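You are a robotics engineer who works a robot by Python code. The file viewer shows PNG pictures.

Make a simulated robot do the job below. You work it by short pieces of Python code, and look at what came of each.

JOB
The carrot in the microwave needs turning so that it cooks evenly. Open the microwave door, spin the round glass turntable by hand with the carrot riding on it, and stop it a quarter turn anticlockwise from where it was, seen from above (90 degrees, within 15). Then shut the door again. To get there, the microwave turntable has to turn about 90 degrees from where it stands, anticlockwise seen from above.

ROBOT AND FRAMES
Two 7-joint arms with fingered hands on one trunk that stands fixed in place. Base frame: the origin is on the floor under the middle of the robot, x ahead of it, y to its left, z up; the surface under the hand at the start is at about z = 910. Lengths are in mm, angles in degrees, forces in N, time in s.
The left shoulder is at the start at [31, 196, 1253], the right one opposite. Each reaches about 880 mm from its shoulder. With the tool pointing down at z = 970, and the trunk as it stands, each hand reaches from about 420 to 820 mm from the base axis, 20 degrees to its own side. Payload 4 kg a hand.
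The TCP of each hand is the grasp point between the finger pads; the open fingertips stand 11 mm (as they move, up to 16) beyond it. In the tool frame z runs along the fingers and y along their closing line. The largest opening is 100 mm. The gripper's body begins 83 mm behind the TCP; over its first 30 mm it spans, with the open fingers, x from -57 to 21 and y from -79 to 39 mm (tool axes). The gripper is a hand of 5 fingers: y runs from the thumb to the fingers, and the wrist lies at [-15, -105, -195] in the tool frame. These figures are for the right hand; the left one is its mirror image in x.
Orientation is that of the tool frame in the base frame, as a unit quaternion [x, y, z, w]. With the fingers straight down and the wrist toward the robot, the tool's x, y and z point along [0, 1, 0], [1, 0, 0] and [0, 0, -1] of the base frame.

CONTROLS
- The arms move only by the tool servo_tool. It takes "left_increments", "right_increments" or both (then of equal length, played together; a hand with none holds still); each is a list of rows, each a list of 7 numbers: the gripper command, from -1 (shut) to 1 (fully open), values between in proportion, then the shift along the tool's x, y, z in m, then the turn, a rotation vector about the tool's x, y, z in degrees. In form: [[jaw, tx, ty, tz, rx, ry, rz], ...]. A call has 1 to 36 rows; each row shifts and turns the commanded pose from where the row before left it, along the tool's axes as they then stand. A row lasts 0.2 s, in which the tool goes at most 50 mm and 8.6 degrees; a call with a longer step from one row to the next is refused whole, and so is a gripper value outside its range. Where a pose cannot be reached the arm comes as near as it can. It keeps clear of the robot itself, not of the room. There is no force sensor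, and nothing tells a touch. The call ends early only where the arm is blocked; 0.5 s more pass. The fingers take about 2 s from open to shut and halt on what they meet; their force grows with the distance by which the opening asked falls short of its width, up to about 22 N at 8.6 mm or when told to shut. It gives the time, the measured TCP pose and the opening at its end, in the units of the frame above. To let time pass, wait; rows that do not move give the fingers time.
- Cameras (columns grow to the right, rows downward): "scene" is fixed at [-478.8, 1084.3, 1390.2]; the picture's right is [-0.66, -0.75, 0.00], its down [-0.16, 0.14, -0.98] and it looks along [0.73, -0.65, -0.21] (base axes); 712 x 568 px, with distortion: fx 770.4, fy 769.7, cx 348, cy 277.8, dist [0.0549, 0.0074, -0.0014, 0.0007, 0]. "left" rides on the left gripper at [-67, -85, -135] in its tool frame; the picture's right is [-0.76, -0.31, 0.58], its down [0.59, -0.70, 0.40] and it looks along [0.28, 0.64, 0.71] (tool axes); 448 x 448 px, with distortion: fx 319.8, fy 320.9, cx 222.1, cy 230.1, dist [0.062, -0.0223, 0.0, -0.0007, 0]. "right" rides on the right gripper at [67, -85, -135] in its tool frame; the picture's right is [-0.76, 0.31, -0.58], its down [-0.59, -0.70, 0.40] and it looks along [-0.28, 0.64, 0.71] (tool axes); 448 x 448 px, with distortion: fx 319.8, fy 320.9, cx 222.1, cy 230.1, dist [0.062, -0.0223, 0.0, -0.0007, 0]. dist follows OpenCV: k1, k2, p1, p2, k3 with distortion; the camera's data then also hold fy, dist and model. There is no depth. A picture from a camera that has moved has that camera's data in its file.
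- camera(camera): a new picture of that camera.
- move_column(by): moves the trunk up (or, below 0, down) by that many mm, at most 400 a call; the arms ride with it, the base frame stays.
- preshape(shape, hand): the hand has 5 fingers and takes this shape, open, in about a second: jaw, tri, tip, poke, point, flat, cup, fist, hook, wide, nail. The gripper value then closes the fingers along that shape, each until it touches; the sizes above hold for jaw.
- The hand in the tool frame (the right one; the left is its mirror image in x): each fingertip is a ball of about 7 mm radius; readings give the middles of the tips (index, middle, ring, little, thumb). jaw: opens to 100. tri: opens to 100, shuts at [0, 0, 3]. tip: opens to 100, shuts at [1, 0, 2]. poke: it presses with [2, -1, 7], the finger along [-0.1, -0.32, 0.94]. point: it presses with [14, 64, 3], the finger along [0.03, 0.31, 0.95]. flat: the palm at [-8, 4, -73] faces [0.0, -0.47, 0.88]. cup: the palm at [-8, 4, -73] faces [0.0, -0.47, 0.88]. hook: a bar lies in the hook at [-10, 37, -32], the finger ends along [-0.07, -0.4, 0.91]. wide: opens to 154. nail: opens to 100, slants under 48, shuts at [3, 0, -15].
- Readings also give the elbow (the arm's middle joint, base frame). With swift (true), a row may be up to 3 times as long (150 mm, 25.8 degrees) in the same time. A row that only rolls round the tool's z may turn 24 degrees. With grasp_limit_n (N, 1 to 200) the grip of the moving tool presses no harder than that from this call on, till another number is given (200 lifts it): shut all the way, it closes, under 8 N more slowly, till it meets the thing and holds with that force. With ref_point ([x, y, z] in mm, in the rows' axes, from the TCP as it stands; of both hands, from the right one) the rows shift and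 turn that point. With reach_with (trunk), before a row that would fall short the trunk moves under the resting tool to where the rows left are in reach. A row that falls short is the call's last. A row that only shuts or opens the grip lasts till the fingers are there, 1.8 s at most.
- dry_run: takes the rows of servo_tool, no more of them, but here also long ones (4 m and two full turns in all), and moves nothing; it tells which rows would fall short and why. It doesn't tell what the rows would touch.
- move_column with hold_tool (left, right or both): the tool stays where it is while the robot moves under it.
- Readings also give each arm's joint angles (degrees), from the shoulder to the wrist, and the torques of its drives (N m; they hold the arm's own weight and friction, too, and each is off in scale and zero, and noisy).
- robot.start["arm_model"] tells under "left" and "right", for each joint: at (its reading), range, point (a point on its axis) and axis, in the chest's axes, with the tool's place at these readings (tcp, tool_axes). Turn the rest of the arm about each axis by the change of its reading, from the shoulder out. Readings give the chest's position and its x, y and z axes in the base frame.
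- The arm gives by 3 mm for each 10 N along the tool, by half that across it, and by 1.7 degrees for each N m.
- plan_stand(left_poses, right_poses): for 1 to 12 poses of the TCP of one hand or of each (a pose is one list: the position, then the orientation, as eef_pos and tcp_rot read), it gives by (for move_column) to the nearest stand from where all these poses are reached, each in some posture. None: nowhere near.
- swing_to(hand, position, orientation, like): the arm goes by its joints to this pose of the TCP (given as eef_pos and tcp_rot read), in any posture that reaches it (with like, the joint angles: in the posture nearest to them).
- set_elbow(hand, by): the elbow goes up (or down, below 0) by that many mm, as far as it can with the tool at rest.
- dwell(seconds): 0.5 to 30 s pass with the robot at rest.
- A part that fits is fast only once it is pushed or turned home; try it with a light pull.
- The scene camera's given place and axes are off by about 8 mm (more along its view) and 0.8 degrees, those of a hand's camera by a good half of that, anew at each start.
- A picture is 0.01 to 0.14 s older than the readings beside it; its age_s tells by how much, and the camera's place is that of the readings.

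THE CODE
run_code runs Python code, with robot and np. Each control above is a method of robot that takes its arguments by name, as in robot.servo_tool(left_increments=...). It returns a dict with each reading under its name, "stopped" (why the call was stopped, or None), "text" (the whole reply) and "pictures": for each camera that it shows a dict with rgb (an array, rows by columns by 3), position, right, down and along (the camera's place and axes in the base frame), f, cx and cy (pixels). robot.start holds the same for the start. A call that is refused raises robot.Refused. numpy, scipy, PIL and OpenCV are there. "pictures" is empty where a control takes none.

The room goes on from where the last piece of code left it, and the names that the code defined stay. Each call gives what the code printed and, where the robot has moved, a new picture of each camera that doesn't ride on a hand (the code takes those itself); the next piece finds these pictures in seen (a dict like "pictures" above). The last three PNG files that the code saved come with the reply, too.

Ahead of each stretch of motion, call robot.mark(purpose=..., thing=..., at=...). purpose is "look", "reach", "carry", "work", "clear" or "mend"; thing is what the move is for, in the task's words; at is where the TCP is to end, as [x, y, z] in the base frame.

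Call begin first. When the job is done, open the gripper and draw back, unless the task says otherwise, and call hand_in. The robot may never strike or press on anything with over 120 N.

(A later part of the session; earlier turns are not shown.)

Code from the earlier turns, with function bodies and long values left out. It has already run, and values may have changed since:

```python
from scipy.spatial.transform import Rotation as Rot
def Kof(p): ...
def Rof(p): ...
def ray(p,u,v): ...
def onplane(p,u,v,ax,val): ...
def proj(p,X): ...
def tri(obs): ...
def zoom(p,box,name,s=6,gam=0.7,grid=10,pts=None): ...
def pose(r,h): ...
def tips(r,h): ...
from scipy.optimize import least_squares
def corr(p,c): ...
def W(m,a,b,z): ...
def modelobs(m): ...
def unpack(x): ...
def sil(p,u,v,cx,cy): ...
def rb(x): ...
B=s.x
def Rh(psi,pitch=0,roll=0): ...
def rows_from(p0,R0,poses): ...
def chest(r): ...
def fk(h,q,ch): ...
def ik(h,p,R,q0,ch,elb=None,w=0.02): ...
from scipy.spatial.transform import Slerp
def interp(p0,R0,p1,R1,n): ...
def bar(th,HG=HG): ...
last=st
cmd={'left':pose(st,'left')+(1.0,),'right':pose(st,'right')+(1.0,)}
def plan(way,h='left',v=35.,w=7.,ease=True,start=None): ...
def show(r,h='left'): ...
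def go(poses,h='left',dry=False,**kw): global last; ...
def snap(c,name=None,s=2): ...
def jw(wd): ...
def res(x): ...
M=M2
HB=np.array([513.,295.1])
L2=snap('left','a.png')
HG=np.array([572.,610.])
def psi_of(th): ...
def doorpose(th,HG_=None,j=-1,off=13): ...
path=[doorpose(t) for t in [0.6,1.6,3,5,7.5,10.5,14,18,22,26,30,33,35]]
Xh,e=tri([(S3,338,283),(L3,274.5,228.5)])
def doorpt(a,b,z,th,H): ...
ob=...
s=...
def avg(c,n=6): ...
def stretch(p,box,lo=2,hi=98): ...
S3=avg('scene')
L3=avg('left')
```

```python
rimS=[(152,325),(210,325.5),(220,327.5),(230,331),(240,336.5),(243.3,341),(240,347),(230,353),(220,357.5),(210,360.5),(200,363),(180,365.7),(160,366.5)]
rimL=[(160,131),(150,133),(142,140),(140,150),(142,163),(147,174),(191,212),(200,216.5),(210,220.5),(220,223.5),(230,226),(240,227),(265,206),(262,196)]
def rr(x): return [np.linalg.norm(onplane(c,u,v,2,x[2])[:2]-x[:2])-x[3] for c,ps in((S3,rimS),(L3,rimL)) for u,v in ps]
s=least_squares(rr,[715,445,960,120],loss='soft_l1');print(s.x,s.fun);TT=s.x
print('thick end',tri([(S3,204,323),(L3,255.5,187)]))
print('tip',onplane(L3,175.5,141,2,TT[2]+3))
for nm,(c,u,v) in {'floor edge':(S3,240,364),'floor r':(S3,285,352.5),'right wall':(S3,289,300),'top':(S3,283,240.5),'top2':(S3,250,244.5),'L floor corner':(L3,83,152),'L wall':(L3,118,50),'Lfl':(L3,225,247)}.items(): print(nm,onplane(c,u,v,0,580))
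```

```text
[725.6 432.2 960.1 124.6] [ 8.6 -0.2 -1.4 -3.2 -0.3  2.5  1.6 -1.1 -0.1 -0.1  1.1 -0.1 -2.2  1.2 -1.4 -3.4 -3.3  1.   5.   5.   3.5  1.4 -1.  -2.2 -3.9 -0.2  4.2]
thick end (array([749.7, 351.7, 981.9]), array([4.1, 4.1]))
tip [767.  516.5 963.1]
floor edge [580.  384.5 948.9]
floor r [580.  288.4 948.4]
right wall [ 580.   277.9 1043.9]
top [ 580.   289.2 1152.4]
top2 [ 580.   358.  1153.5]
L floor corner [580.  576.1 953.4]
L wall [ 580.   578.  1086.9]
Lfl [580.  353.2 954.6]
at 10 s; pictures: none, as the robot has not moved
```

```python
HG=np.array([552.,611.])
path=[doorpose(t,off=15) for t in [37,40,44.5,50,55.5,61,66.5,72,77,81.5,85,87,88]]
print(path[0][0],path[-1][0])
go(path,dry=True)
robot.mark(purpose='work',thing='microwave door (open it)',at=[float(a) for a in path[-1][0]])
r=go(path)
L4=snap('left','a.png');S4=snap('scene','b.png')
```

```text
[ 339.3  371.  1080.9] [ 245.7  629.9 1080.9]
13 every row is in reach
left fingertips at the last pose, as now bent (base frame): [[249.0, 630.0, 1084.0], [243.0, 628.0, 1072.0], [242.0, 640.0, 1055.0], [227.0, 648.0, 1045.0], [243.0, 623.0, 1080.0]]
t 13.1 stopped None pos [246.5, 629.1, 1080.4] w 0.1 elb [-93.5, 404.3, 1013.1] 
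 q [-26.7, 32.6, 79.9, 95.6, 100.8, -73.3, 22.7] 
 tq [-4.59, 13.1, 4.73, 4.8, 0.71, 0.5, -0.12] 
 tips [[-4.4, 6.2, 0.5], [7.5, 0.1, 2.6], [27.3, 5.1, -0.8], [43.1, 7.3, -11.7], [-0.5, -3.3, 1.3]] chest [11.9, 0.1, 1252.6]
 err [ 0.8 -0.8 -0.5] [-0.2 -0.2 -0.2]
at 13 s; pictures: scene, a.png, b.png
```

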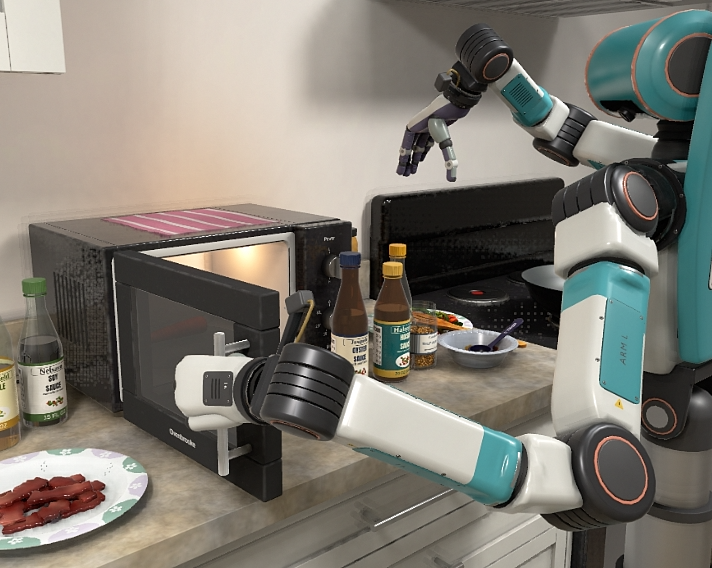

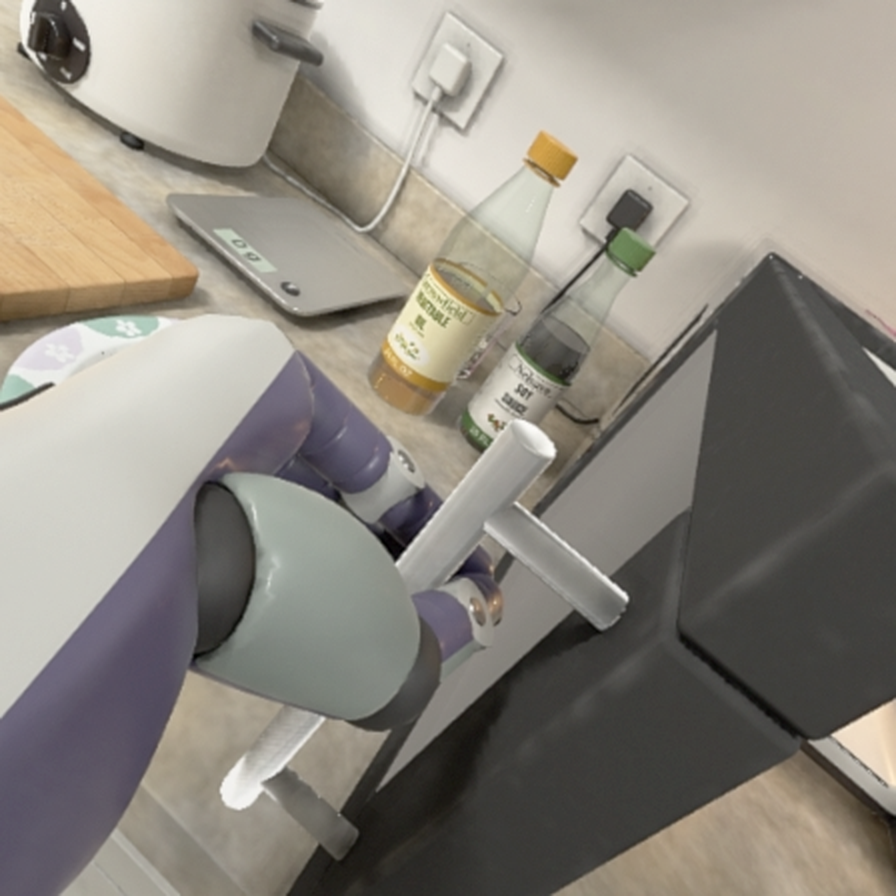

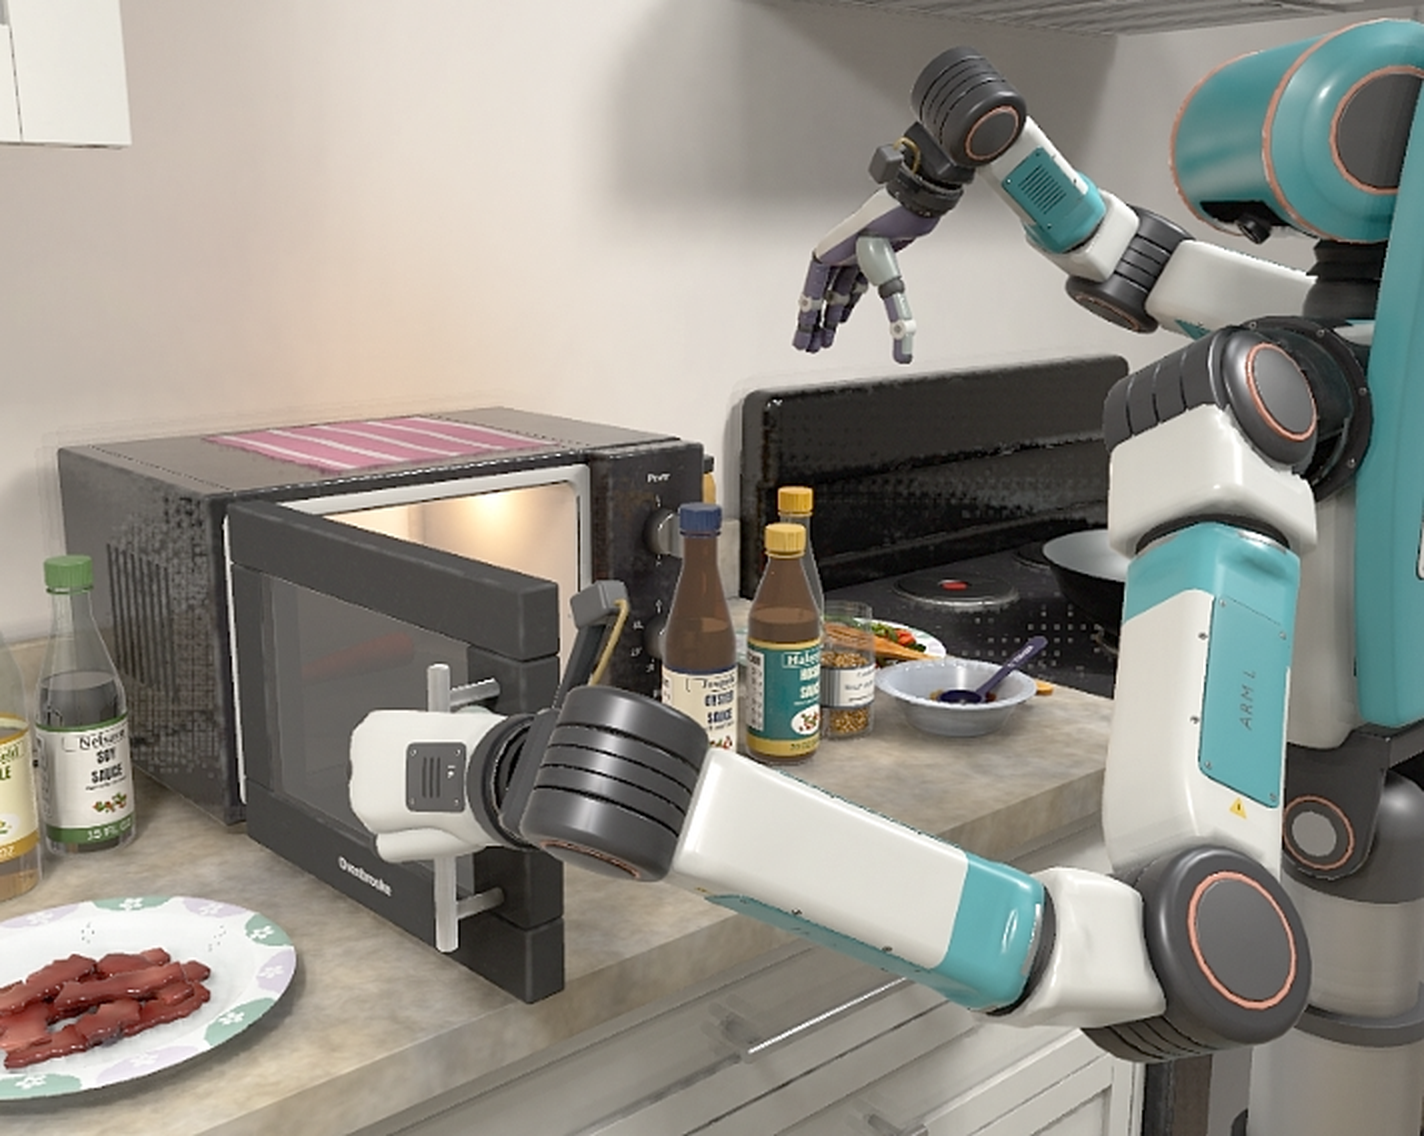

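```python
Xh,e=tri([(S4,219.5,333),(L4,267,219.5)]);print(Xh,e,bar(88))
def boxd(X,lo,hi):
    d=np.maximum(np.array(lo)-X,X-np.array(hi)); return np.linalg.norm(np.maximum(d,0),axis=1)+np.minimum(d.max(1),0)
def cyld(X,c,r,z0,z1):
    d=np.stack([np.linalg.norm(X[:,:2]-c,axis=1)-r,np.maximum(z0-X[:,2],X[:,2]-z1)],1); return np.linalg.norm(np.maximum(d,0),axis=1)+np.minimum(d.max(1),0)
def env(X,th):
    c,s=np.cos(np.radians(th)),np.sin(np.radians(th)); Y=X.copy(); Y[:,:2]=HG+(X[:,:2]-HG)@np.array([[c,-s],[s,c]]).T
    return {'door':boxd(Y,[552,268,925],[582,613,1177]),'bar':cyld(Y,HB,7,965,1135),
    'panel':boxd(X,[552,156,910],[880,270,1177]),'knob':boxd(X,[512,185,980],[552,240,1125]),'rwall':boxd(X,[578,260,910],[880,283,1177]),'lwall':boxd(X,[578,576,910],[880,613,1177]),'roof':boxd(X,[578,260,1151],[880,613,1177]),'floor':boxd(X,[578,260,910],[880,613,952]),
    'bottle':np.minimum(cyld(X,B[:2],33,910,1060),cyld(X,B[:2],21,910,1146)),'bottle2':cyld(X,np.array([446,155]),33,910,1115),'counter':boxd(X,[235,-195,0],[900,1500,910]),'lid':cyld(X,np.array([303,272]),34,910,928)}
def handsph(wd=34,shape='jaw'):
    S_=[((15,-50,-127),36,'flange'),((15,-78,-161),40,'flange'),((-67,-88,-140),24,'cam'),((-35,-85,-150),16,'cam')]
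    for x in (-6,17,42):
        S_+=[((x,28,-68),16,'knuck'),((x,2,-85),17,'palm'),((x*.7+5,-24,-103),19,'palm')]
    if shape=='jaw':
        y=wd/2+7
        for x,z in ((-6,2),(11,4),(28,0),(43,-12)): S_+=[((x,y,z),7.5,'tip'),((x,(y+31)/2+2,(z-68)/2),10,'pip')]
        S_+=[((0,-y,3),8,'thumb'),((0,-y*.7-15,-20),11,'thumb'),((0,-y*.35-28,-52),15,'thumb'),((0,-35,-80),20,'thumb')]
    else:
        S_+=[((-2,-1,0),7,'tip'),((-4,14,-33),10,'pip'),((11,25,-30),12,'pip'),((28,25,-30),12,'pip'),((44,25,-35),12,'pip'),((0,-38,-52),16,'thumb'),((0,-25,-22),11,'thumb')]
    return S_
def check(path,th,q=None,shape='jaw',verbose=True,ch=None):
    ch=ch or chest(last); q=np.array(last['left_joint angles']) if q is None else q
    for i,(p,R,j) in enumerate(path):
        q,e,pts=ik('left',p,R,q,ch)
        hs=handsph((j+1)*50,shape); X=[p+R@np.array(a[0]) for a in hs];rad=[a[1] for a in hs];nm=[a[2] for a in hs]
        X.append(pts[5]);rad.append(62);nm.append('wrist');X.append(pts[3]);rad.append(78);nm.append('elbow')
        for t in np.linspace(.15,.85,6): X+= [pts[3]+(pts[5]-pts[3])*t,pts[1]+(pts[3]-pts[1])*t];rad+=[52,60];nm+=['fore','upper']
        D=env(np.array(X),th[i] if hasattr(th,'__len__') else th)
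        w=sorted([(float((d-rad).min()),k,nm[int((d-rad).argmin())]) for k,d in D.items()])[:3]
        if verbose: print(i,p.round(),q.round(),round(e,1),'elb',pts[3].round(),[(round(a),b,c) for a,b,c in w])
    return q
Rd=np.array([[0,1,0],[1,0,0],[0,0,-1]],float)
def Rp(yaw,beta,roll=0): return Rot.from_euler('ZYX',[yaw,-beta,roll],degrees=True).as_matrix()@Rd
p4,R4,_=cmd['left']
hz=np.r_[R4[:2,2],0];hz/=np.linalg.norm(hz)
Rlook=Rp(12,25); plook=np.array([490,455,1040.])
sl=Slerp([0,1],Rot.from_matrix([R4,Rlook]))
way=[(p4-55*R4[:,2],R4,jw(30)),(np.array([160,655,1115.]),sl(0.1).as_matrix(),jw(25)),(np.array([150,575,1125.]),sl(0.3).as_matrix(),jw(20)),(np.array([235,480,1115.]),sl(0.6).as_matrix(),jw(15)),(np.array([380,452,1075.]),sl(0.9).as_matrix(),jw(15)),(plook,Rlook,jw(15))]
path=[(p4,R4,jw(28))]+plan(way,start=(p4,R4,jw(28)))
q=check(path,88)
go(path,dry=True)
tt=TT[:2]
arc=[(np.r_[tt+95*np.array([np.cos(np.radians(a)),np.sin(np.radians(a))]),968],Rp(12-(a-135)/90*24,25),0) for a in range(135,226,15)]
check(arc,88,q,'poke')
```

```text
[ 231.2  639.6 1135.4] [1.6 1.6] [251.3 657.9]
0 [ 246.  630. 1081.] [-27.  33.  80.  96. 101. -73.  23.] 0.0 elb [ -96.  407. 1011.] [(4, 'door', 'thumb'), (7, 'bar', 'tip'), (127, 'counter', 'tip')]
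1 [ 236.  644. 1086.] [-27.  34.  82.  92. 102. -75.  22.] 0.0 elb [ -96.  415. 1019.] [(2, 'bar', 'thumb'), (18, 'door', 'thumb'), (132, 'counter', 'tip')]
2 [ 216.  661. 1096.] [-29.  37.  85.  88. 103. -78.  20.] 0.0 elb [ -99.  425. 1030.] [(16, 'bar', 'thumb'), (36, 'door', 'thumb'), (144, 'counter', 'tip')]
3 [ 184.  661. 1107.] [-32.  36.  90.  88. 105. -81.  17.] 0.0 elb [-112.  423. 1036.] [(35, 'bar', 'tip'), (50, 'door', 'thumb'), (165, 'counter', 'tip')]
4 [ 159.  653. 1116.] [-34.  35.  94.  90. 105. -84.  14.] 0.0 elb [-125.  418. 1040.] [(51, 'bar', 'tip'), (64, 'door', 'thumb'), (186, 'counter', 'tip')]
5 [ 153.  624. 1121.] [-35.  32.  95.  99. 104. -84.  13.] 0.0 elb [-137.  402. 1033.] [(46, 'door', 'tip'), (52, 'bar', 'tip'), (197, 'counter', 'tip')]
6 [ 150.  585. 1125.] [-35.  27.  97. 109. 103. -84.  13.] 0.0 elb [-148.  379. 1022.] [(36, 'door', 'tip'), (68, 'bar', 'tip'), (205, 'counter', 'tip')]
7 [ 155.  555. 1125.] [-35.  24.  97. 116. 102. -84.  13.] 0.0 elb [-153.  364. 1014.] [(34, 'door', 'tip'), (80, 'bar', 'pip'), (205, 'counter', 'tip')]
8 [ 174.  525. 1123.] [-34.  22.  95. 124.  98. -82.  13.] 0.0 elb [-152.  354. 1007.] [(29, 'door', 'tip'), (77, 'bar', 'pip'), (199, 'counter', 'tip')]
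9 [ 201.  500. 1119.] [-33.  22.  91. 131.  93. -79.  14.] 0.0 elb [-147.  353. 1002.] [(16, 'door', 'pip'), (72, 'bar', 'knuck'), (193, 'counter', 'tip')]
10 [ 230.  482. 1116.] [-32.  23.  86. 136.  87. -77.  15.] 0.0 elb [-138.  360. 1001.] [(4, 'door', 'knuck'), (74, 'bar', 'knuck'), (189, 'counter', 'tip')]
11 [ 258.  472. 1111.] [-31.  26.  80. 139.  80. -75.  16.] 0.0 elb [-128.  372. 1002.] [(17, 'door', 'knuck'), (82, 'bar', 'knuck'), (185, 'counter', 'thumb')]
12 [ 288.  464. 1103.] [-30.  29.  73. 140.  72. -73.  17.] 0.0 elb [-114.  386. 1004.] [(30, 'door', 'knuck'), (97, 'bar', 'knuck'), (177, 'counter', 'thumb')]
13 [ 321.  457. 1093.] [-28.  32.  65. 140.  63. -71.  18.] 0.0 elb [ -96.  402. 1007.] [(42, 'door', 'knuck'), (115, 'bar', 'palm'), (167, 'counter', 'thumb')]
14 [ 354.  453. 1083.] [-25.  36.  57. 139.  55. -69.  19.] 0.0 elb [ -75.  418. 1011.] [(52, 'door', 'knuck'), (134, 'bar', 'palm'), (156, 'counter', 'thumb')]
15 [ 386.  452. 1073.] [-22.  40.  49. 136.  48. -67.  20.] 0.0 elb [ -52.  434. 1017.] [(58, 'door', 'knuck'), (144, 'bar', 'wrist'), (146, 'counter', 'thumb')]
16 [ 418.  452. 1064.] [-18.  43.  41. 132.  43. -66.  21.] 0.0 elb [ -29.  444. 1021.] [(62, 'door', 'knuck'), (137, 'counter', 'thumb'), (142, 'bar', 'wrist')]
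17 [ 449.  453. 1054.] [-13.  45.  34. 128.  39. -64.  22.] 0.0 elb [  -4.  452. 1025.] [(65, 'door', 'knuck'), (118, 'roof', 'knuck'), (120, 'bottle', 'cam')]
18 [ 476.  454. 1045.] [ -8.  47.  27. 124.  36. -63.  22.] 0.0 elb [  18.  457. 1028.] [(66, 'door', 'knuck'), (93, 'roof', 'knuck'), (101, 'bottle', 'cam')]
19 [ 490.  455. 1040.] [ -5.  48.  24. 121.  34. -62.  22.] 0.0 elb [  30.  459. 1029.] [(67, 'door', 'knuck'), (82, 'roof', 'knuck'), (92, 'bottle', 'cam')]
20 every row is in reach
left fingertips at the last pose, as now bent (base frame): [[496.0, 451.0, 1041.0], [489.0, 462.0, 1037.0], [488.0, 481.0, 1042.0], [481.0, 496.0, 1053.0], [487.0, 453.0, 1037.0]]
0 [658. 499. 968.] [ 29.  38.   2.  78.  31. -46.   3.] 0.0 elb [ 180.  409. 1025.] [(9, 'floor', 'tip'), (20, 'lwall', 'pip'), (39, 'door', 'wrist')]
1 [643. 480. 968.] [ 25.  39.   3.  83.  35. -47.   2.] 0.0 elb [ 162.  415. 1021.] [(9, 'floor', 'tip'), (39, 'lwall', 'knuck'), (46, 'door', 'wrist')]
2 [634. 457. 968.] [ 22.  40.   2.  87.  39. -47.  -0.] 0.0 elb [ 151.  418. 1018.] [(9, 'floor', 'tip'), (51, 'counter', 'tip'), (56, 'door', 'wrist')]
3 [631. 432. 968.] [ 22.  40.   1.  89.  42. -48.  -2.] 0.0 elb [ 147.  419. 1016.] [(9, 'floor', 'tip'), (51, 'counter', 'tip'), (64, 'roof', 'flange')]
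4 [634. 408. 968.] [ 22.  40.  -1.  90.  45. -48.  -5.] 0.0 elb [ 151.  417. 1016.] [(9, 'floor', 'tip'), (51, 'counter', 'tip'), (51, 'bottle', 'cam')]
5 [643. 385. 968.] [ 25.  39.  -3.  88.  48. -48.  -8.] 0.0 elb [ 162.  412. 1018.] [(9, 'floor', 'tip'), (42, 'bottle', 'cam'), (51, 'counter', 'tip')]
6 [658. 365. 968.] [ 29.  38.  -6.  85.  52. -48. -14.] 0.0 elb [ 180.  406. 1022.] [(9, 'floor', 'tip'), (41, 'bottle', 'cam'), (42, 'roof', 'wrist')]
at 13 s; pictures: scene
```

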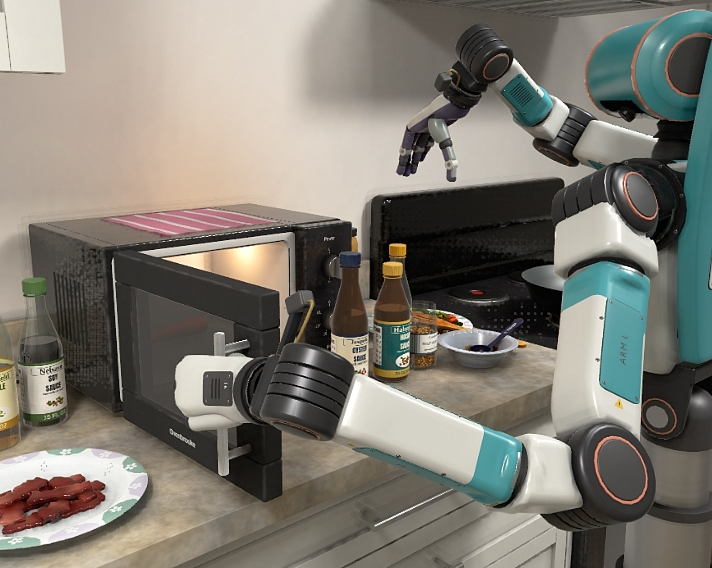

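```python
Rlook=Rp(12,25); plook=np.array([505,462,1030.])
sl=Slerp([0,1],Rot.from_matrix([R4,Rlook]))
way=[(p4-52*hz+[0,0,4],R4,jw(30)),(np.array([160,650,1088.]),sl(0.06).as_matrix(),jw(25)),(np.array([148,570,1088.]),sl(0.2).as_matrix(),jw(20)),(np.array([185,490,1085.]),sl(0.36).as_matrix(),jw(20)),(np.array([275,450,1075.]),sl(0.58).as_matrix(),jw(20)),(np.array([400,450,1052.]),sl(0.85).as_matrix(),jw(20)),(plook,Rlook,jw(20))]
path=[(p4,R4,jw(28))]+plan(way,start=(p4,R4,jw(28)))
q=check(path,88)
go(path,dry=True)
```

```text
0 [ 246.  630. 1081.] [-27.  33.  80.  96. 101. -73.  23.] 0.0 elb [ -96.  407. 1011.] [(4, 'door', 'thumb'), (7, 'bar', 'tip'), (127, 'counter', 'tip')]
1 [ 235.  645. 1082.] [-27.  34.  82.  92. 102. -75.  21.] 0.0 elb [ -95.  415. 1018.] [(1, 'bar', 'thumb'), (20, 'door', 'thumb'), (128, 'counter', 'tip')]
2 [ 212.  662. 1084.] [-28.  36.  85.  87. 104. -78.  18.] 0.0 elb [ -99.  421. 1026.] [(20, 'bar', 'thumb'), (38, 'door', 'thumb'), (133, 'counter', 'tip')]
3 [ 176.  658. 1087.] [-31.  34.  89.  88. 105. -81.  15.] 0.0 elb [-115.  413. 1028.] [(38, 'bar', 'tip'), (53, 'door', 'thumb'), (149, 'counter', 'tip')]
4 [ 157.  642. 1088.] [-33.  31.  92.  92. 105. -83.  13.] 0.0 elb [-128.  400. 1025.] [(50, 'bar', 'tip'), (58, 'door', 'tip'), (161, 'counter', 'tip')]
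5 [ 150.  607. 1088.] [-33.  26.  93. 101. 105. -83.  13.] 0.0 elb [-141.  375. 1013.] [(40, 'door', 'tip'), (58, 'bar', 'tip'), (167, 'counter', 'tip')]
6 [ 148.  569. 1088.] [-34.  21.  93. 110. 104. -83.  13.] 0.0 elb [-151.  348. 1002.] [(40, 'door', 'tip'), (79, 'bar', 'tip'), (170, 'counter', 'tip')]
7 [ 156.  535. 1087.] [-33.  17.  93. 118. 102. -82.  13.] 0.0 elb [-155.  327.  994.] [(39, 'door', 'tip'), (89, 'bar', 'pip'), (168, 'counter', 'tip')]
8 [ 174.  503. 1086.] [-33.  15.  91. 126.  98. -80.  14.] 0.0 elb [-153.  312.  986.] [(39, 'door', 'pip'), (90, 'bar', 'knuck'), (161, 'counter', 'tip')]
9 [ 195.  481. 1084.] [-32.  14.  88. 132.  94. -78.  14.] 0.0 elb [-149.  308.  981.] [(32, 'door', 'pip'), (87, 'bar', 'knuck'), (156, 'counter', 'tip')]
10 [ 225.  463. 1081.] [-30.  15.  82. 137.  87. -76.  15.] 0.0 elb [-139.  313.  976.] [(21, 'door', 'knuck'), (88, 'bar', 'knuck'), (151, 'counter', 'tip')]
11 [ 260.  451. 1077.] [-28.  18.  75. 140.  78. -74.  16.] 0.0 elb [-123.  328.  974.] [(33, 'door', 'knuck'), (95, 'bar', 'knuck'), (150, 'counter', 'tip')]
12 [ 293.  450. 1072.] [-26.  21.  69. 140.  70. -73.  17.] 0.0 elb [-104.  348.  974.] [(38, 'door', 'knuck'), (104, 'bar', 'knuck'), (146, 'counter', 'thumb')]
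13 [ 327.  450. 1066.] [-23.  25.  61. 139.  62. -71.  17.] 0.0 elb [-83. 367. 976.] [(44, 'door', 'knuck'), (116, 'bar', 'palm'), (139, 'counter', 'thumb')]
14 [ 361.  450. 1060.] [-20.  29.  54. 137.  54. -70.  17.] 0.0 elb [-60. 386. 979.] [(49, 'door', 'knuck'), (132, 'counter', 'thumb'), (133, 'bar', 'wrist')]
15 [ 395.  450. 1053.] [-16.  33.  46. 134.  47. -69.  17.] 0.0 elb [-35. 402. 984.] [(56, 'door', 'knuck'), (125, 'counter', 'thumb'), (132, 'bar', 'wrist')]
16 [ 428.  451. 1046.] [-12.  36.  39. 130.  42. -68.  17.] 0.0 elb [ -9. 414. 989.] [(59, 'door', 'knuck'), (118, 'counter', 'thumb'), (134, 'bar', 'wrist')]
17 [ 462.  455. 1039.] [ -7.  39.  32. 125.  38. -66.  16.] 0.0 elb [ 18. 424. 994.] [(61, 'door', 'knuck'), (109, 'roof', 'knuck'), (111, 'counter', 'thumb')]
18 [ 490.  459. 1033.] [ -2.  41.  26. 120.  35. -64.  15.] 0.0 elb [ 41. 430. 999.] [(61, 'door', 'knuck'), (85, 'roof', 'knuck'), (97, 'bottle', 'cam')]
19 [ 505.  462. 1030.] [  1.  41.  23. 118.  33. -64.  14.] 0.0 elb [  53.  432. 1002.] [(60, 'door', 'knuck'), (73, 'roof', 'knuck'), (89, 'bottle', 'cam')]
20 every row is in reach
left fingertips at the last pose, as now bent (base frame): [[511.0, 458.0, 1031.0], [504.0, 469.0, 1026.0], [503.0, 488.0, 1031.0], [497.0, 503.0, 1043.0], [502.0, 459.0, 1027.0]]
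at 13 s; pictures: scene
```

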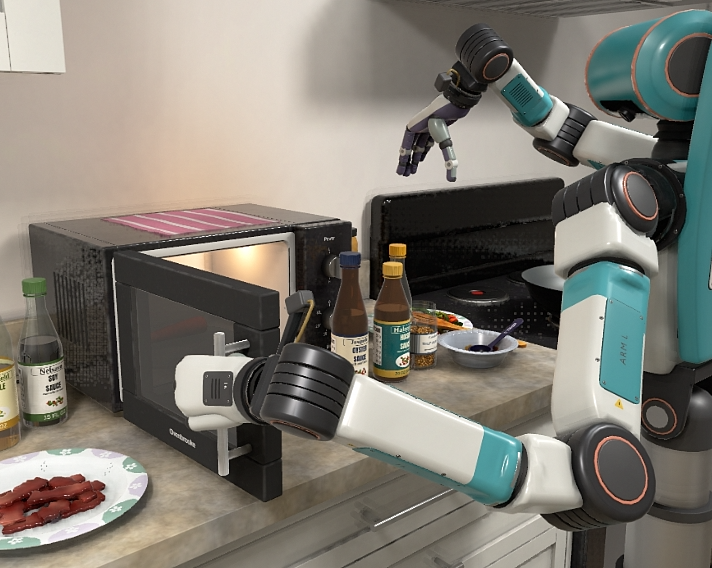

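```python
pb=p4-52*hz+[0,0,4]
path=[(p4,R4,jw(30))]+[(p4+(pb-p4)*t,R4,jw(30)) for t in (0.2,0.55,1.0)]
robot.mark(purpose='clear',thing='microwave door handle',at=[float(a) for a in pb])
r=go(path)
L5=snap('left','a.png');S5=snap('scene')
```

```text
t 15.2 stopped None pos [205.3, 661.7, 1084.7] w 29.1 elb [-101.2, 419.0, 1026.2] 
 q [-28.9, 35.6, 85.4, 86.9, 104.0, -78.7, 17.8] 
 tq [-4.89, 14.19, 4.39, 4.95, 0.87, 0.44, -0.1] 
 tips [[-5.4, 22.6, 4.3], [11.2, 22.2, 4.1], [28.0, 22.6, -0.2], [42.1, 23.1, -10.9], [0.3, -23.2, 3.0]] chest [11.8, 0.2, 1252.5]
 err [-0.6 -1.6 -0.2] [-0.2  0.1 -0.1]
at 15 s; pictures: scene, a.png
```

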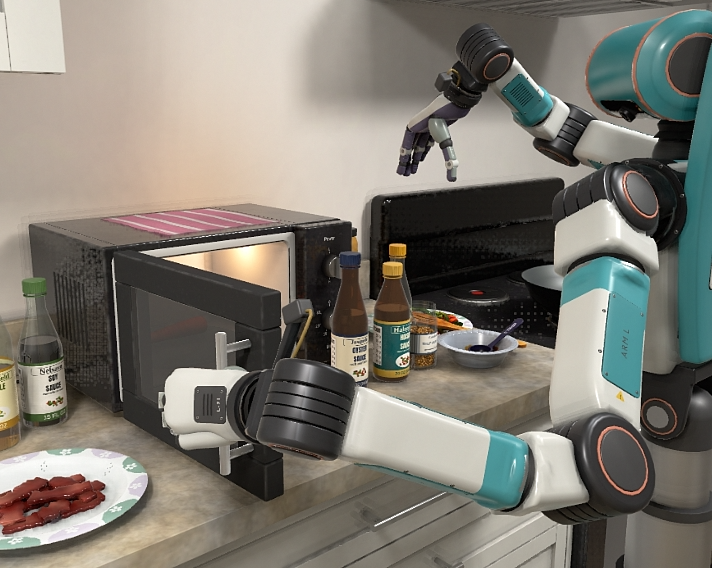

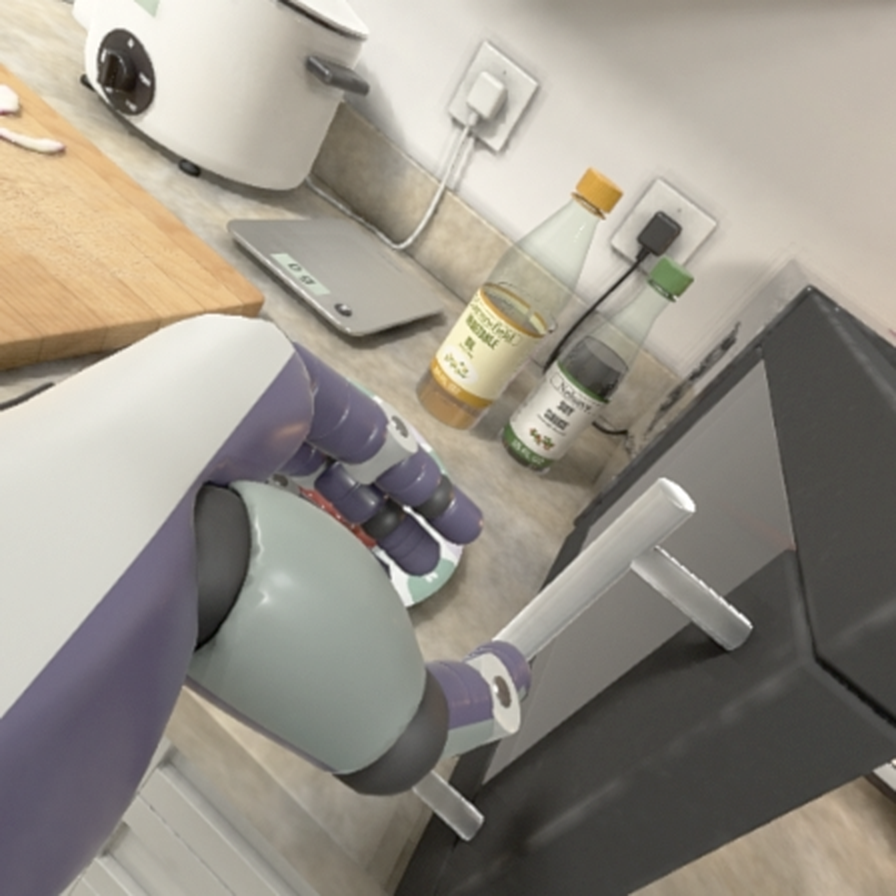

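```python
print(tri([(S5,220.5,333.5),(L5,339,248)]))
path=plan(way[1:])
q=check(path,87.5,verbose=False)
robot.mark(purpose='reach',thing='microwave turntable',at=[658.,499.,968.])
r=go(path)
L6a=snap('left','b.png')
if not r['stopped']:
    r=robot.preshape(shape='poke',hand='left');last=r;show(r);print(r['text'])
L6=snap('left','a.png');S6=avg('scene')
```

```text
(array([ 232.8,  637.6, 1134.1]), array([1.5, 1.5]))
t 19.2 stopped None pos [505.9, 461.0, 1028.6] w 20.0 elb [47.1, 441.7, 1012.8] 
 q [-0.5, 43.5, 22.1, 117.7, 32.9, -62.1, 16.6] 
 tq [6.72, 11.91, 5.23, 4.65, -0.34, 0.99, -0.12] 
 tips [[-6.2, 16.2, 4.5], [11.6, 17.2, 3.9], [28.0, 17.8, -0.5], [41.5, 18.3, -11.5], [-0.1, -17.7, 2.9]] chest [11.6, 0.1, 1252.3]
 err [ 0.9 -1.  -1.4] [-0.   0.   0.1]
t 20.8 stopped None pos [505.7, 460.9, 1028.5] w 0.0 elb [49.3, 439.7, 1010.2] 
 q [-0.6, 43.4, 22.2, 117.7, 33.0, -62.1, 16.6] 
 tq [7.16, 11.53, 5.0, 4.69, -0.35, 0.82, -0.14] 
 tips [[-2.5, 8.1, 1.5], [8.8, -8.9, -25.2], [23.7, -12.9, -32.8], [37.3, -13.8, -40.9], [-11.4, 1.2, -36.1]] chest [11.7, 0.1, 1252.3]
 err [ 0.7 -1.1 -1.5] [-0.1 -0.1  0. ]
time_s: 20.8
left_eef_pos: [505.7, 460.9, 1028.5]
left_tcp_rot: [0.614, 0.759, 0.168, 0.137]
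left_width: 0.0
left_shape: poke
left_fingertips: [[-2.5, 8.1, 1.5], [8.8, -8.9, -25.2], [23.7, -12.9, -32.8], [37.3, -13.8, -40.9], [-11.4, 1.2, -36.1]]
left_joint angles: [-0.6, 43.4, 22.2, 117.7, 33.0, -62.1, 16.6]
left_joint torques: [7.16, 11.53, 5.0, 4.69, -0.35, 0.82, -0.14]
left_elbow: [49.3, 439.7, 1010.2]
right_eef_pos: [444.4, 79.1, 1268.0]
right_tcp_rot: [0.707, 0.707, 0.0, 0.0]
right_width: 100.0
right_shape: jaw
right_fingertips: [[6.0, 55.1, -0.5], [-11.8, 58.0, 4.7], [-28.4, 56.0, 0.1], [-43.0, 52.6, -21.4], [-0.2, -57.4, 3.0]]
right_joint angles: [102.6, 9.0, -64.1, 103.9, 67.4, -115.2, 83.8]
right_joint torques: [18.51, -0.22, 9.0, -1.03, -0.79, 0.03, 0.16]
right_elbow: [365.3, -222.0, 1330.0]
trunk travel left (down, up): [-450.0, 297.0]
chest position: [11.7, 0.1, 1252.3]
chest axes: [[0.9993, 0.0, -0.0367], [0.0, 1.0, -0.0002], [0.0367, 0.0002, 0.9993]]
at 21 s; pictures: scene, b.png, a.png
```

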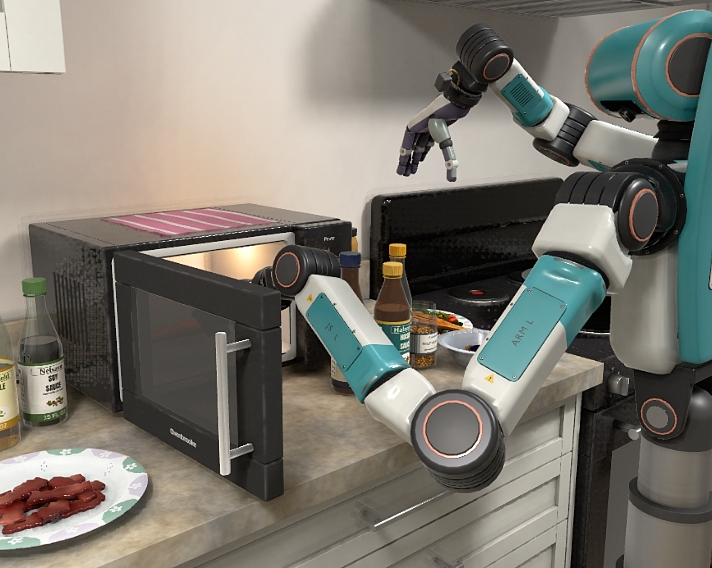

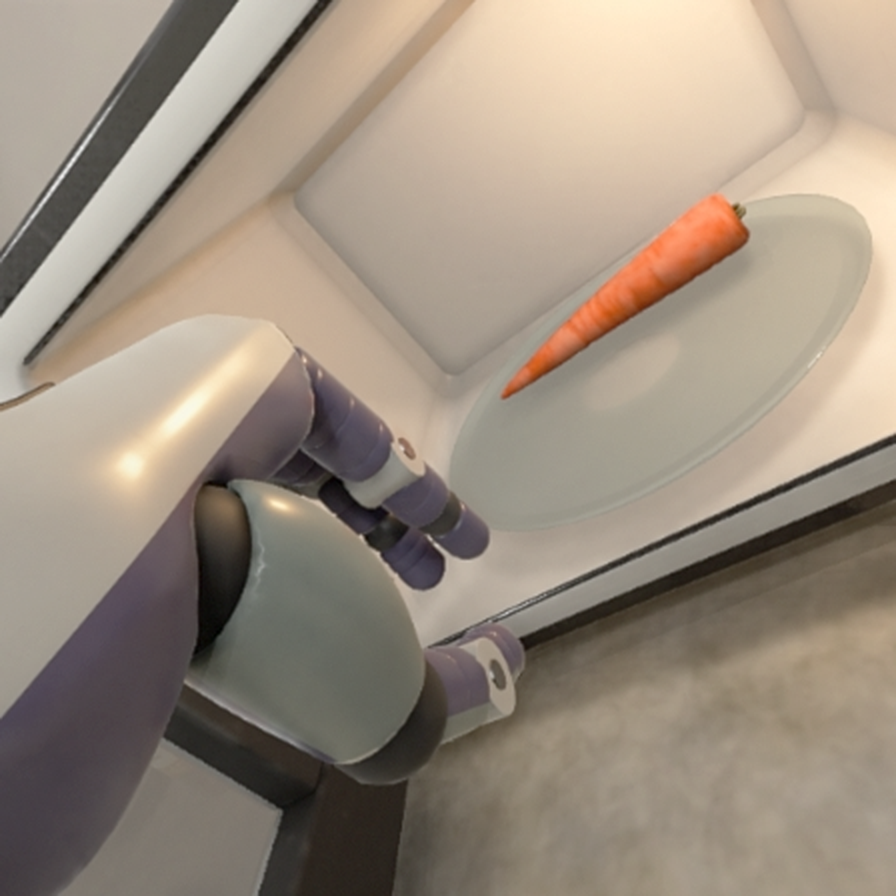

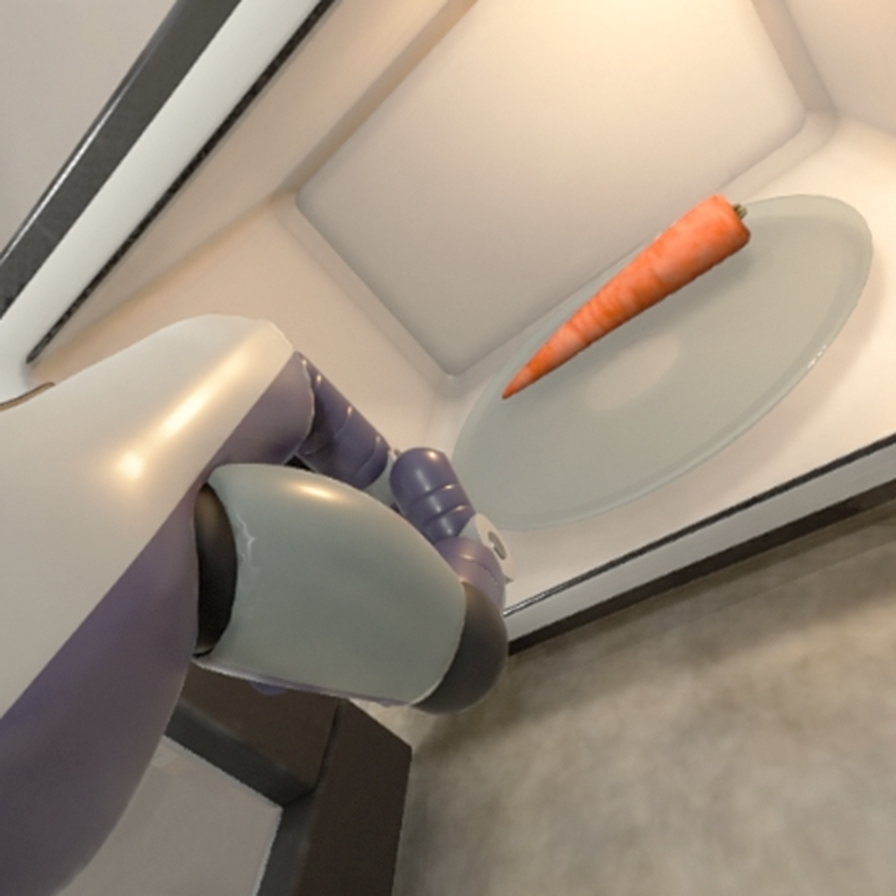

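```python
L6=avg('left',4)
zoom(stretch(L6,(225,90,440,270),1,99),(215,85,448,275),'a.png',s=6,gam=1)
zoom(stretch(S6,(150,305,215,370),0.5,99.5),(130,285,250,400),'b.png',s=8,gam=1)
zoom(L6,(130,170,330,400),'c.png',s=5)
```

```text
at 21 s; pictures: a.png, b.png, c.png
```

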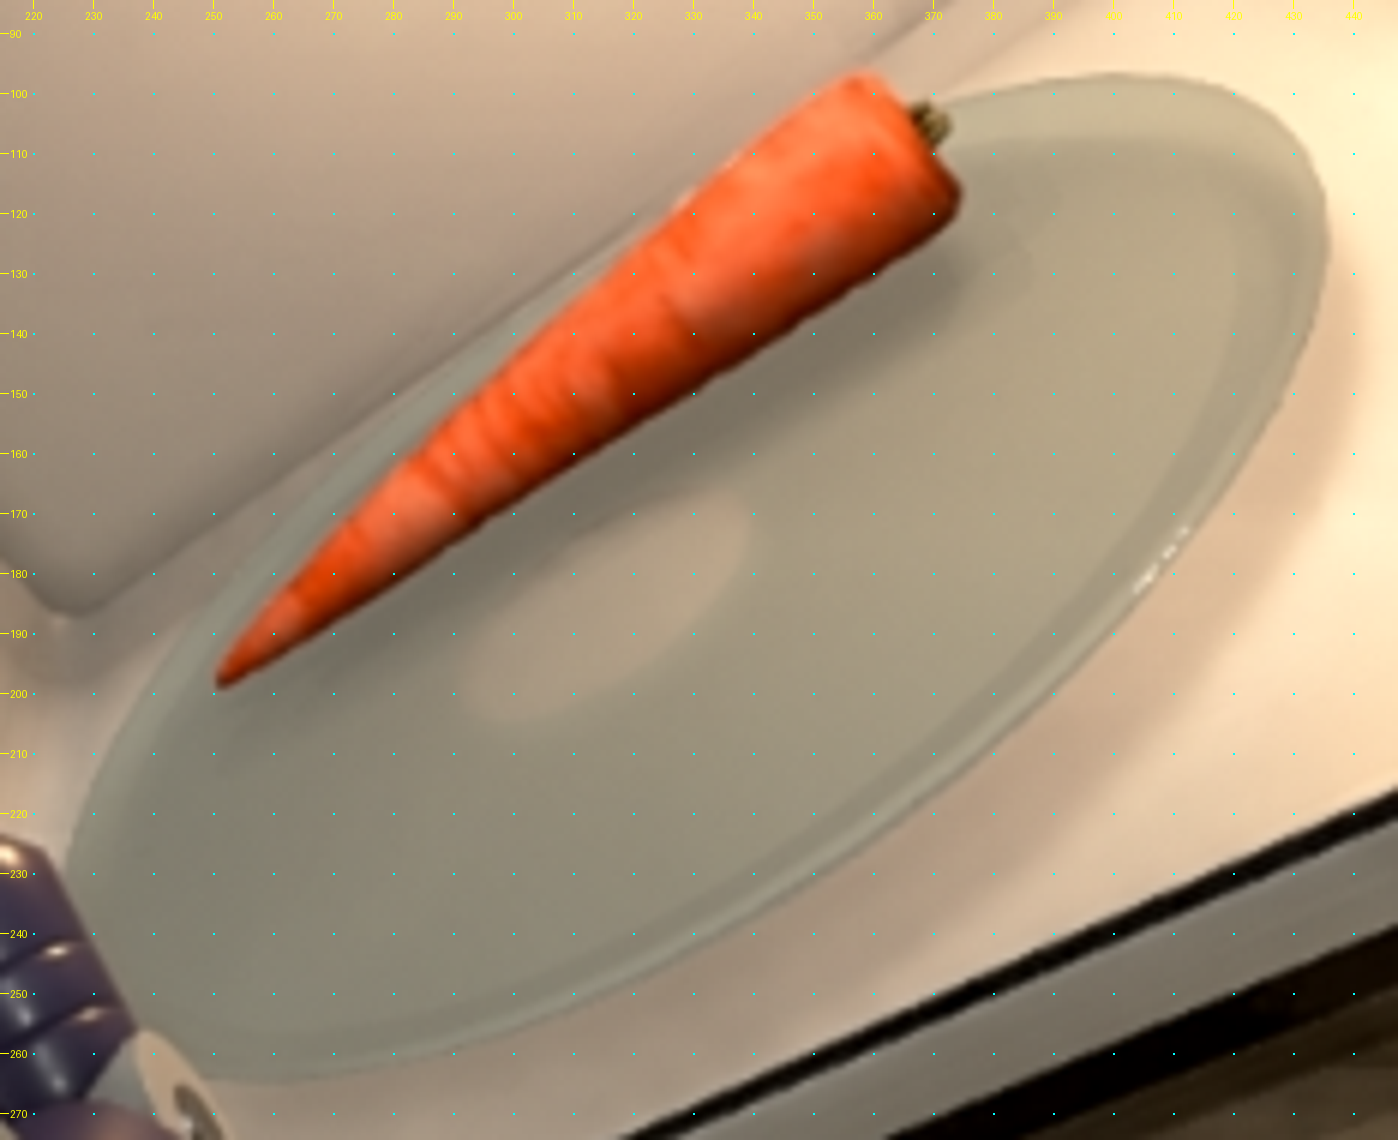

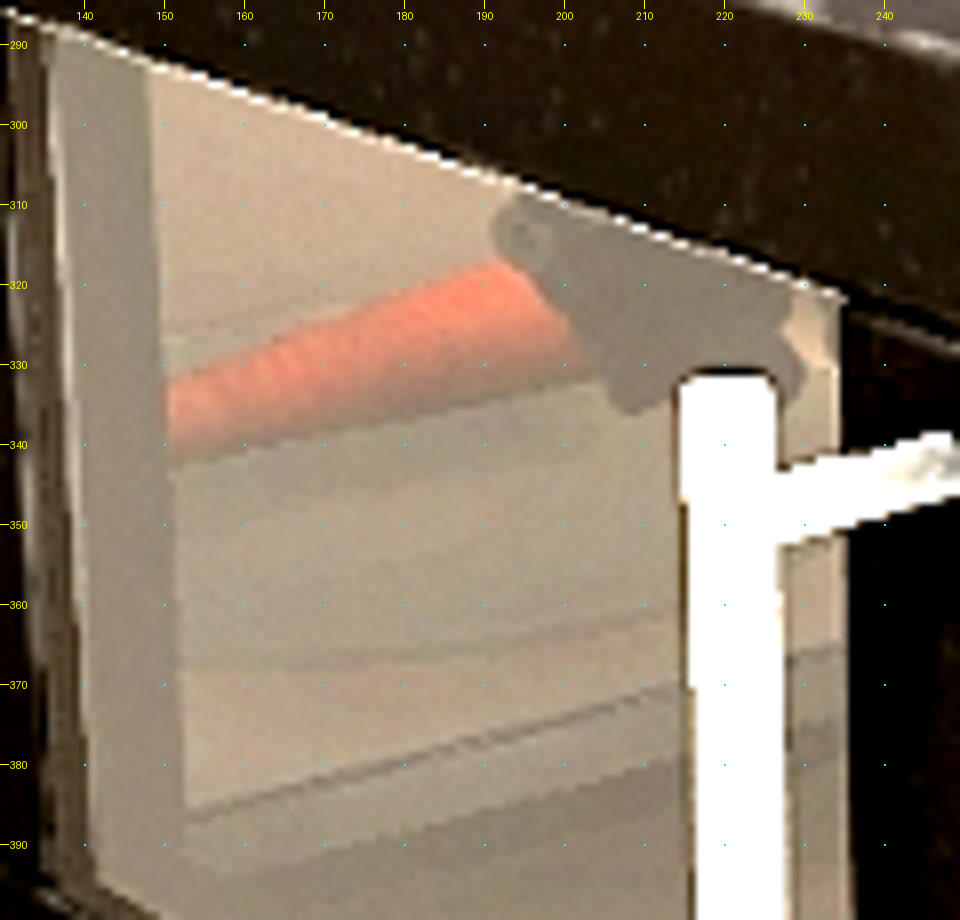

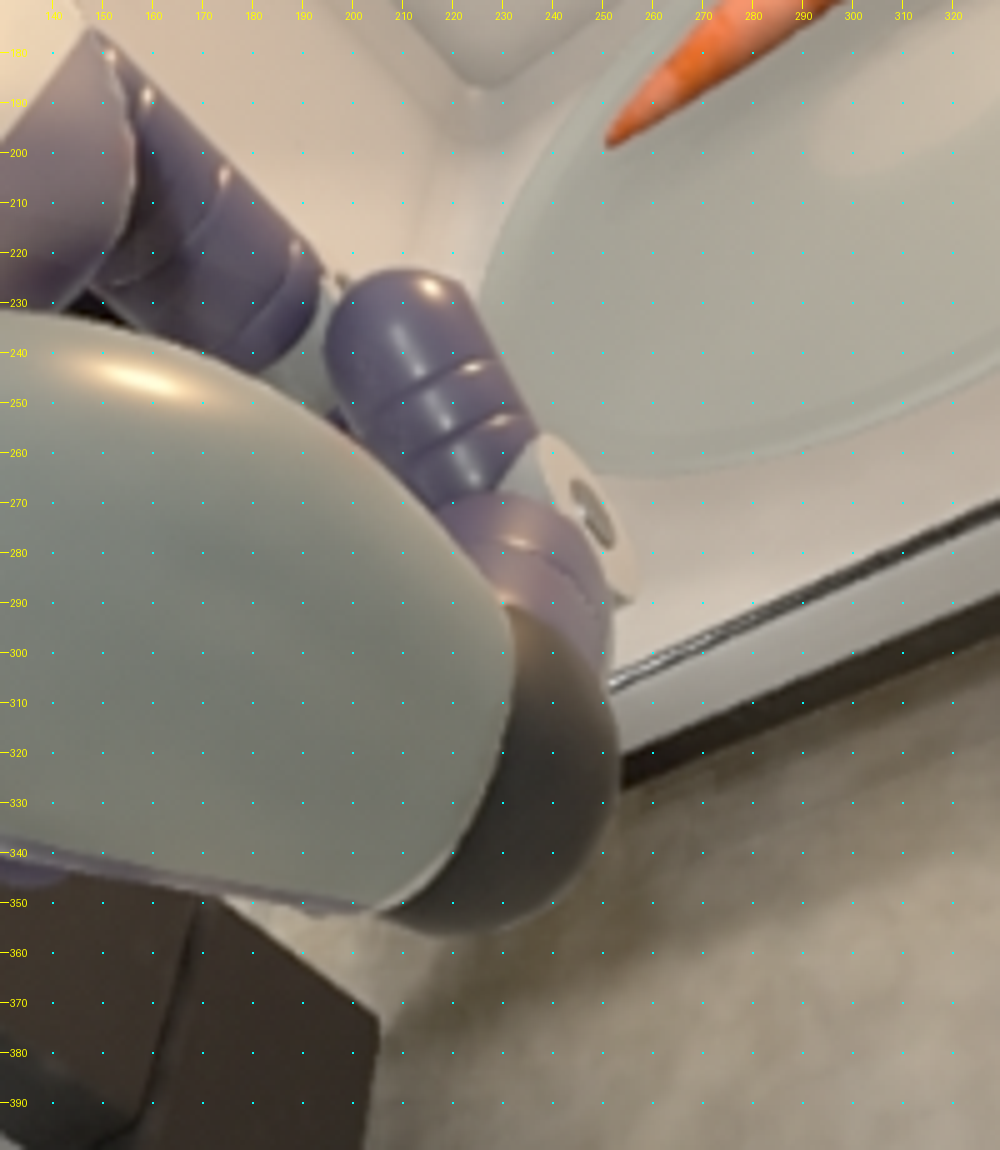

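```python
rim6=[(375,101.3),(385,98.7),(400,96.6),(413,97.6),(424,101.5),(432,109),(435.7,122),(433.5,137),(428,151),(420,164),(410,177),(400,188),(390,197.7),(380,206.3),(370,214),(360,221.3),(350,228),(340,234),(330,239.5),(320,244.5),(300,254),(280,261.5),(265,264.3),(252,264.3),(225.7,226),(228,217),(233,207),(240,197),(250,185.3),(265,170.5),(285,153)]
inner6=[(385,108),(400,107.3),(413,108.3),(421,113),(421,125),(420,138),(414,155),(400,174),(380,196),(360,213),(330,232),(300,247),(275,255),(255,256)]
hub6=[(292,197),(298,204.5),(310,203),(322,197),(333,187),(339,175),(336,167.5),(326,168),(310,175),(298,186)]
th=np.radians(np.arange(0,360,0.5))
def cdist(p,c,z,r,uv):
    U=proj(p,np.c_[c[0]+r*np.cos(th),c[1]+r*np.sin(th),np.full(len(th),z)]); out=[]
    for q in uv:
        i=np.argmin(((U-q)**2).sum(1)); t=U[(i+1)%len(U)]-U[i-1]; t/=np.linalg.norm(t); d=q-U[i]; out.append(t[0]*d[1]-t[1]*d[0])
    return out
def rr(x):
    a=corr(L6,x[4:10]);b=corr(L3,x[10:16]);s_=corr(S3,x[16:22])
    r=list(x[4:10]/[1.5,1.5,1.5,.3,.3,.3])+list(x[10:16]/[1.5,1.5,1.5,.3,.3,.3])+list(x[16:22]/[1,1,1,.06,.06,.06])
    r+=cdist(a,x[:2],x[2],x[3],rim6)+cdist(b,x[:2],x[2],x[3],rimL)+cdist(s_,x[:2],x[2],x[3],rimS)
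    return np.array(r)
s=least_squares(rr,np.r_[TT,np.zeros(18)],loss='soft_l1',diff_step=None,x_scale=1.0);print(s.x,s.fun);TT2=s.x[:4]
print(np.sqrt(np.diag(np.linalg.inv(s.jac.T@s.jac)))[:4])
L6f=corr(L6,s.x[4:10]);L3f=corr(L3,s.x[10:16]);S3f=corr(S3,s.x[16:22])
for nm,uv in(('inner',inner6),('hub',hub6)):
    s2=least_squares(lambda x:cdist(L6f,TT2[:2],x[0],x[1],uv),[957,105 if nm=='inner' else 35]);print(nm,s2.x,s2.fun)
print('stem',tri([(L6f,367.5,107),(L3f,256,188.5)]),tri([(L6f,367,107),(L3f,256,187.5),(S3f,204,323)]))
print('tip',tri([(L6f,251,198.5),(L3f,175.5,141)]))
for uv in [(440,217.5),(330,269),(252,306)]: print(onplane(L6f,*uv,0,580),onplane(L6f,*uv,2,950))
print(proj(S6,tips(last,'left')))
```

```text
[724.8 432.5 961.  123.9   1.1   1.   -0.4   0.2  -0.   -0.1   0.3  -0.6  -0.1   0.   -0.1   0.1  -0.2  -0.2  -0.    0.   -0.    0. ] [ 0.7  0.7 -0.3  0.6 -0.  -0.2  0.2 -0.4 -0.   0.2 -0.3  0.3 -0.2 -0.2 -0.   0.3 -0.3  0.  -0.1  0.2  0.4  0.1 -0.1 -0.2 -0.2  0.   0.5  0.5  0.4  0.3  0.2
  0.  -0.3 -0.4 -0.6 -0.8 -1.  -1.2 -0.5  0.7  0.9  0.6 -0.1  0.7  0.7  0.  -0.9 -1.9 -2.3  1.   0.1 -1.5 -1.5  0.7  2.3  1.8  1.3  0.5 -0.4 -0.9 -1.7 -0.2
  1.1  1.4 -0.  -0.3 -0.9 -0.3  1.2  0.5 -0.4 -0.   0.   0.3  0.1 -0.3]
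[6.2 1.9 2.5 2. ]
inner [960.1 113.3] [-2.7 -1.9  1.3  3.3 -1.  -0.8  0.2 -0.7 -0.2 -0.1 -0.8 -0.3  0.5  0.3]
hub [947.4  30.2] [ 0.1 -0.5  0.2  0.6  0.3 -0.5  0.1 -0.2  0.4  0.1]
stem (array([792.8, 346.3, 966.4]), array([2., 2.])) (array([754. , 349.8, 980.4]), array([1.4, 4.4, 3.2]))
tip (array([770. , 518.1, 960.5]), array([2.1, 2.1]))
[580.  354.8 954.2] [584.9 354.4 950. ]
[580.  433.3 952.9] [583.3 434.4 950. ]
[580.  509.8 951.7] [582.  511.3 950. ]
[[221.9 335.6]
 [228.6 329.9]
 [224.7 329.7]
 [220.  327.8]
 [235.6 317.5]]
at 21 s; pictures: none, as the robot has not moved
```

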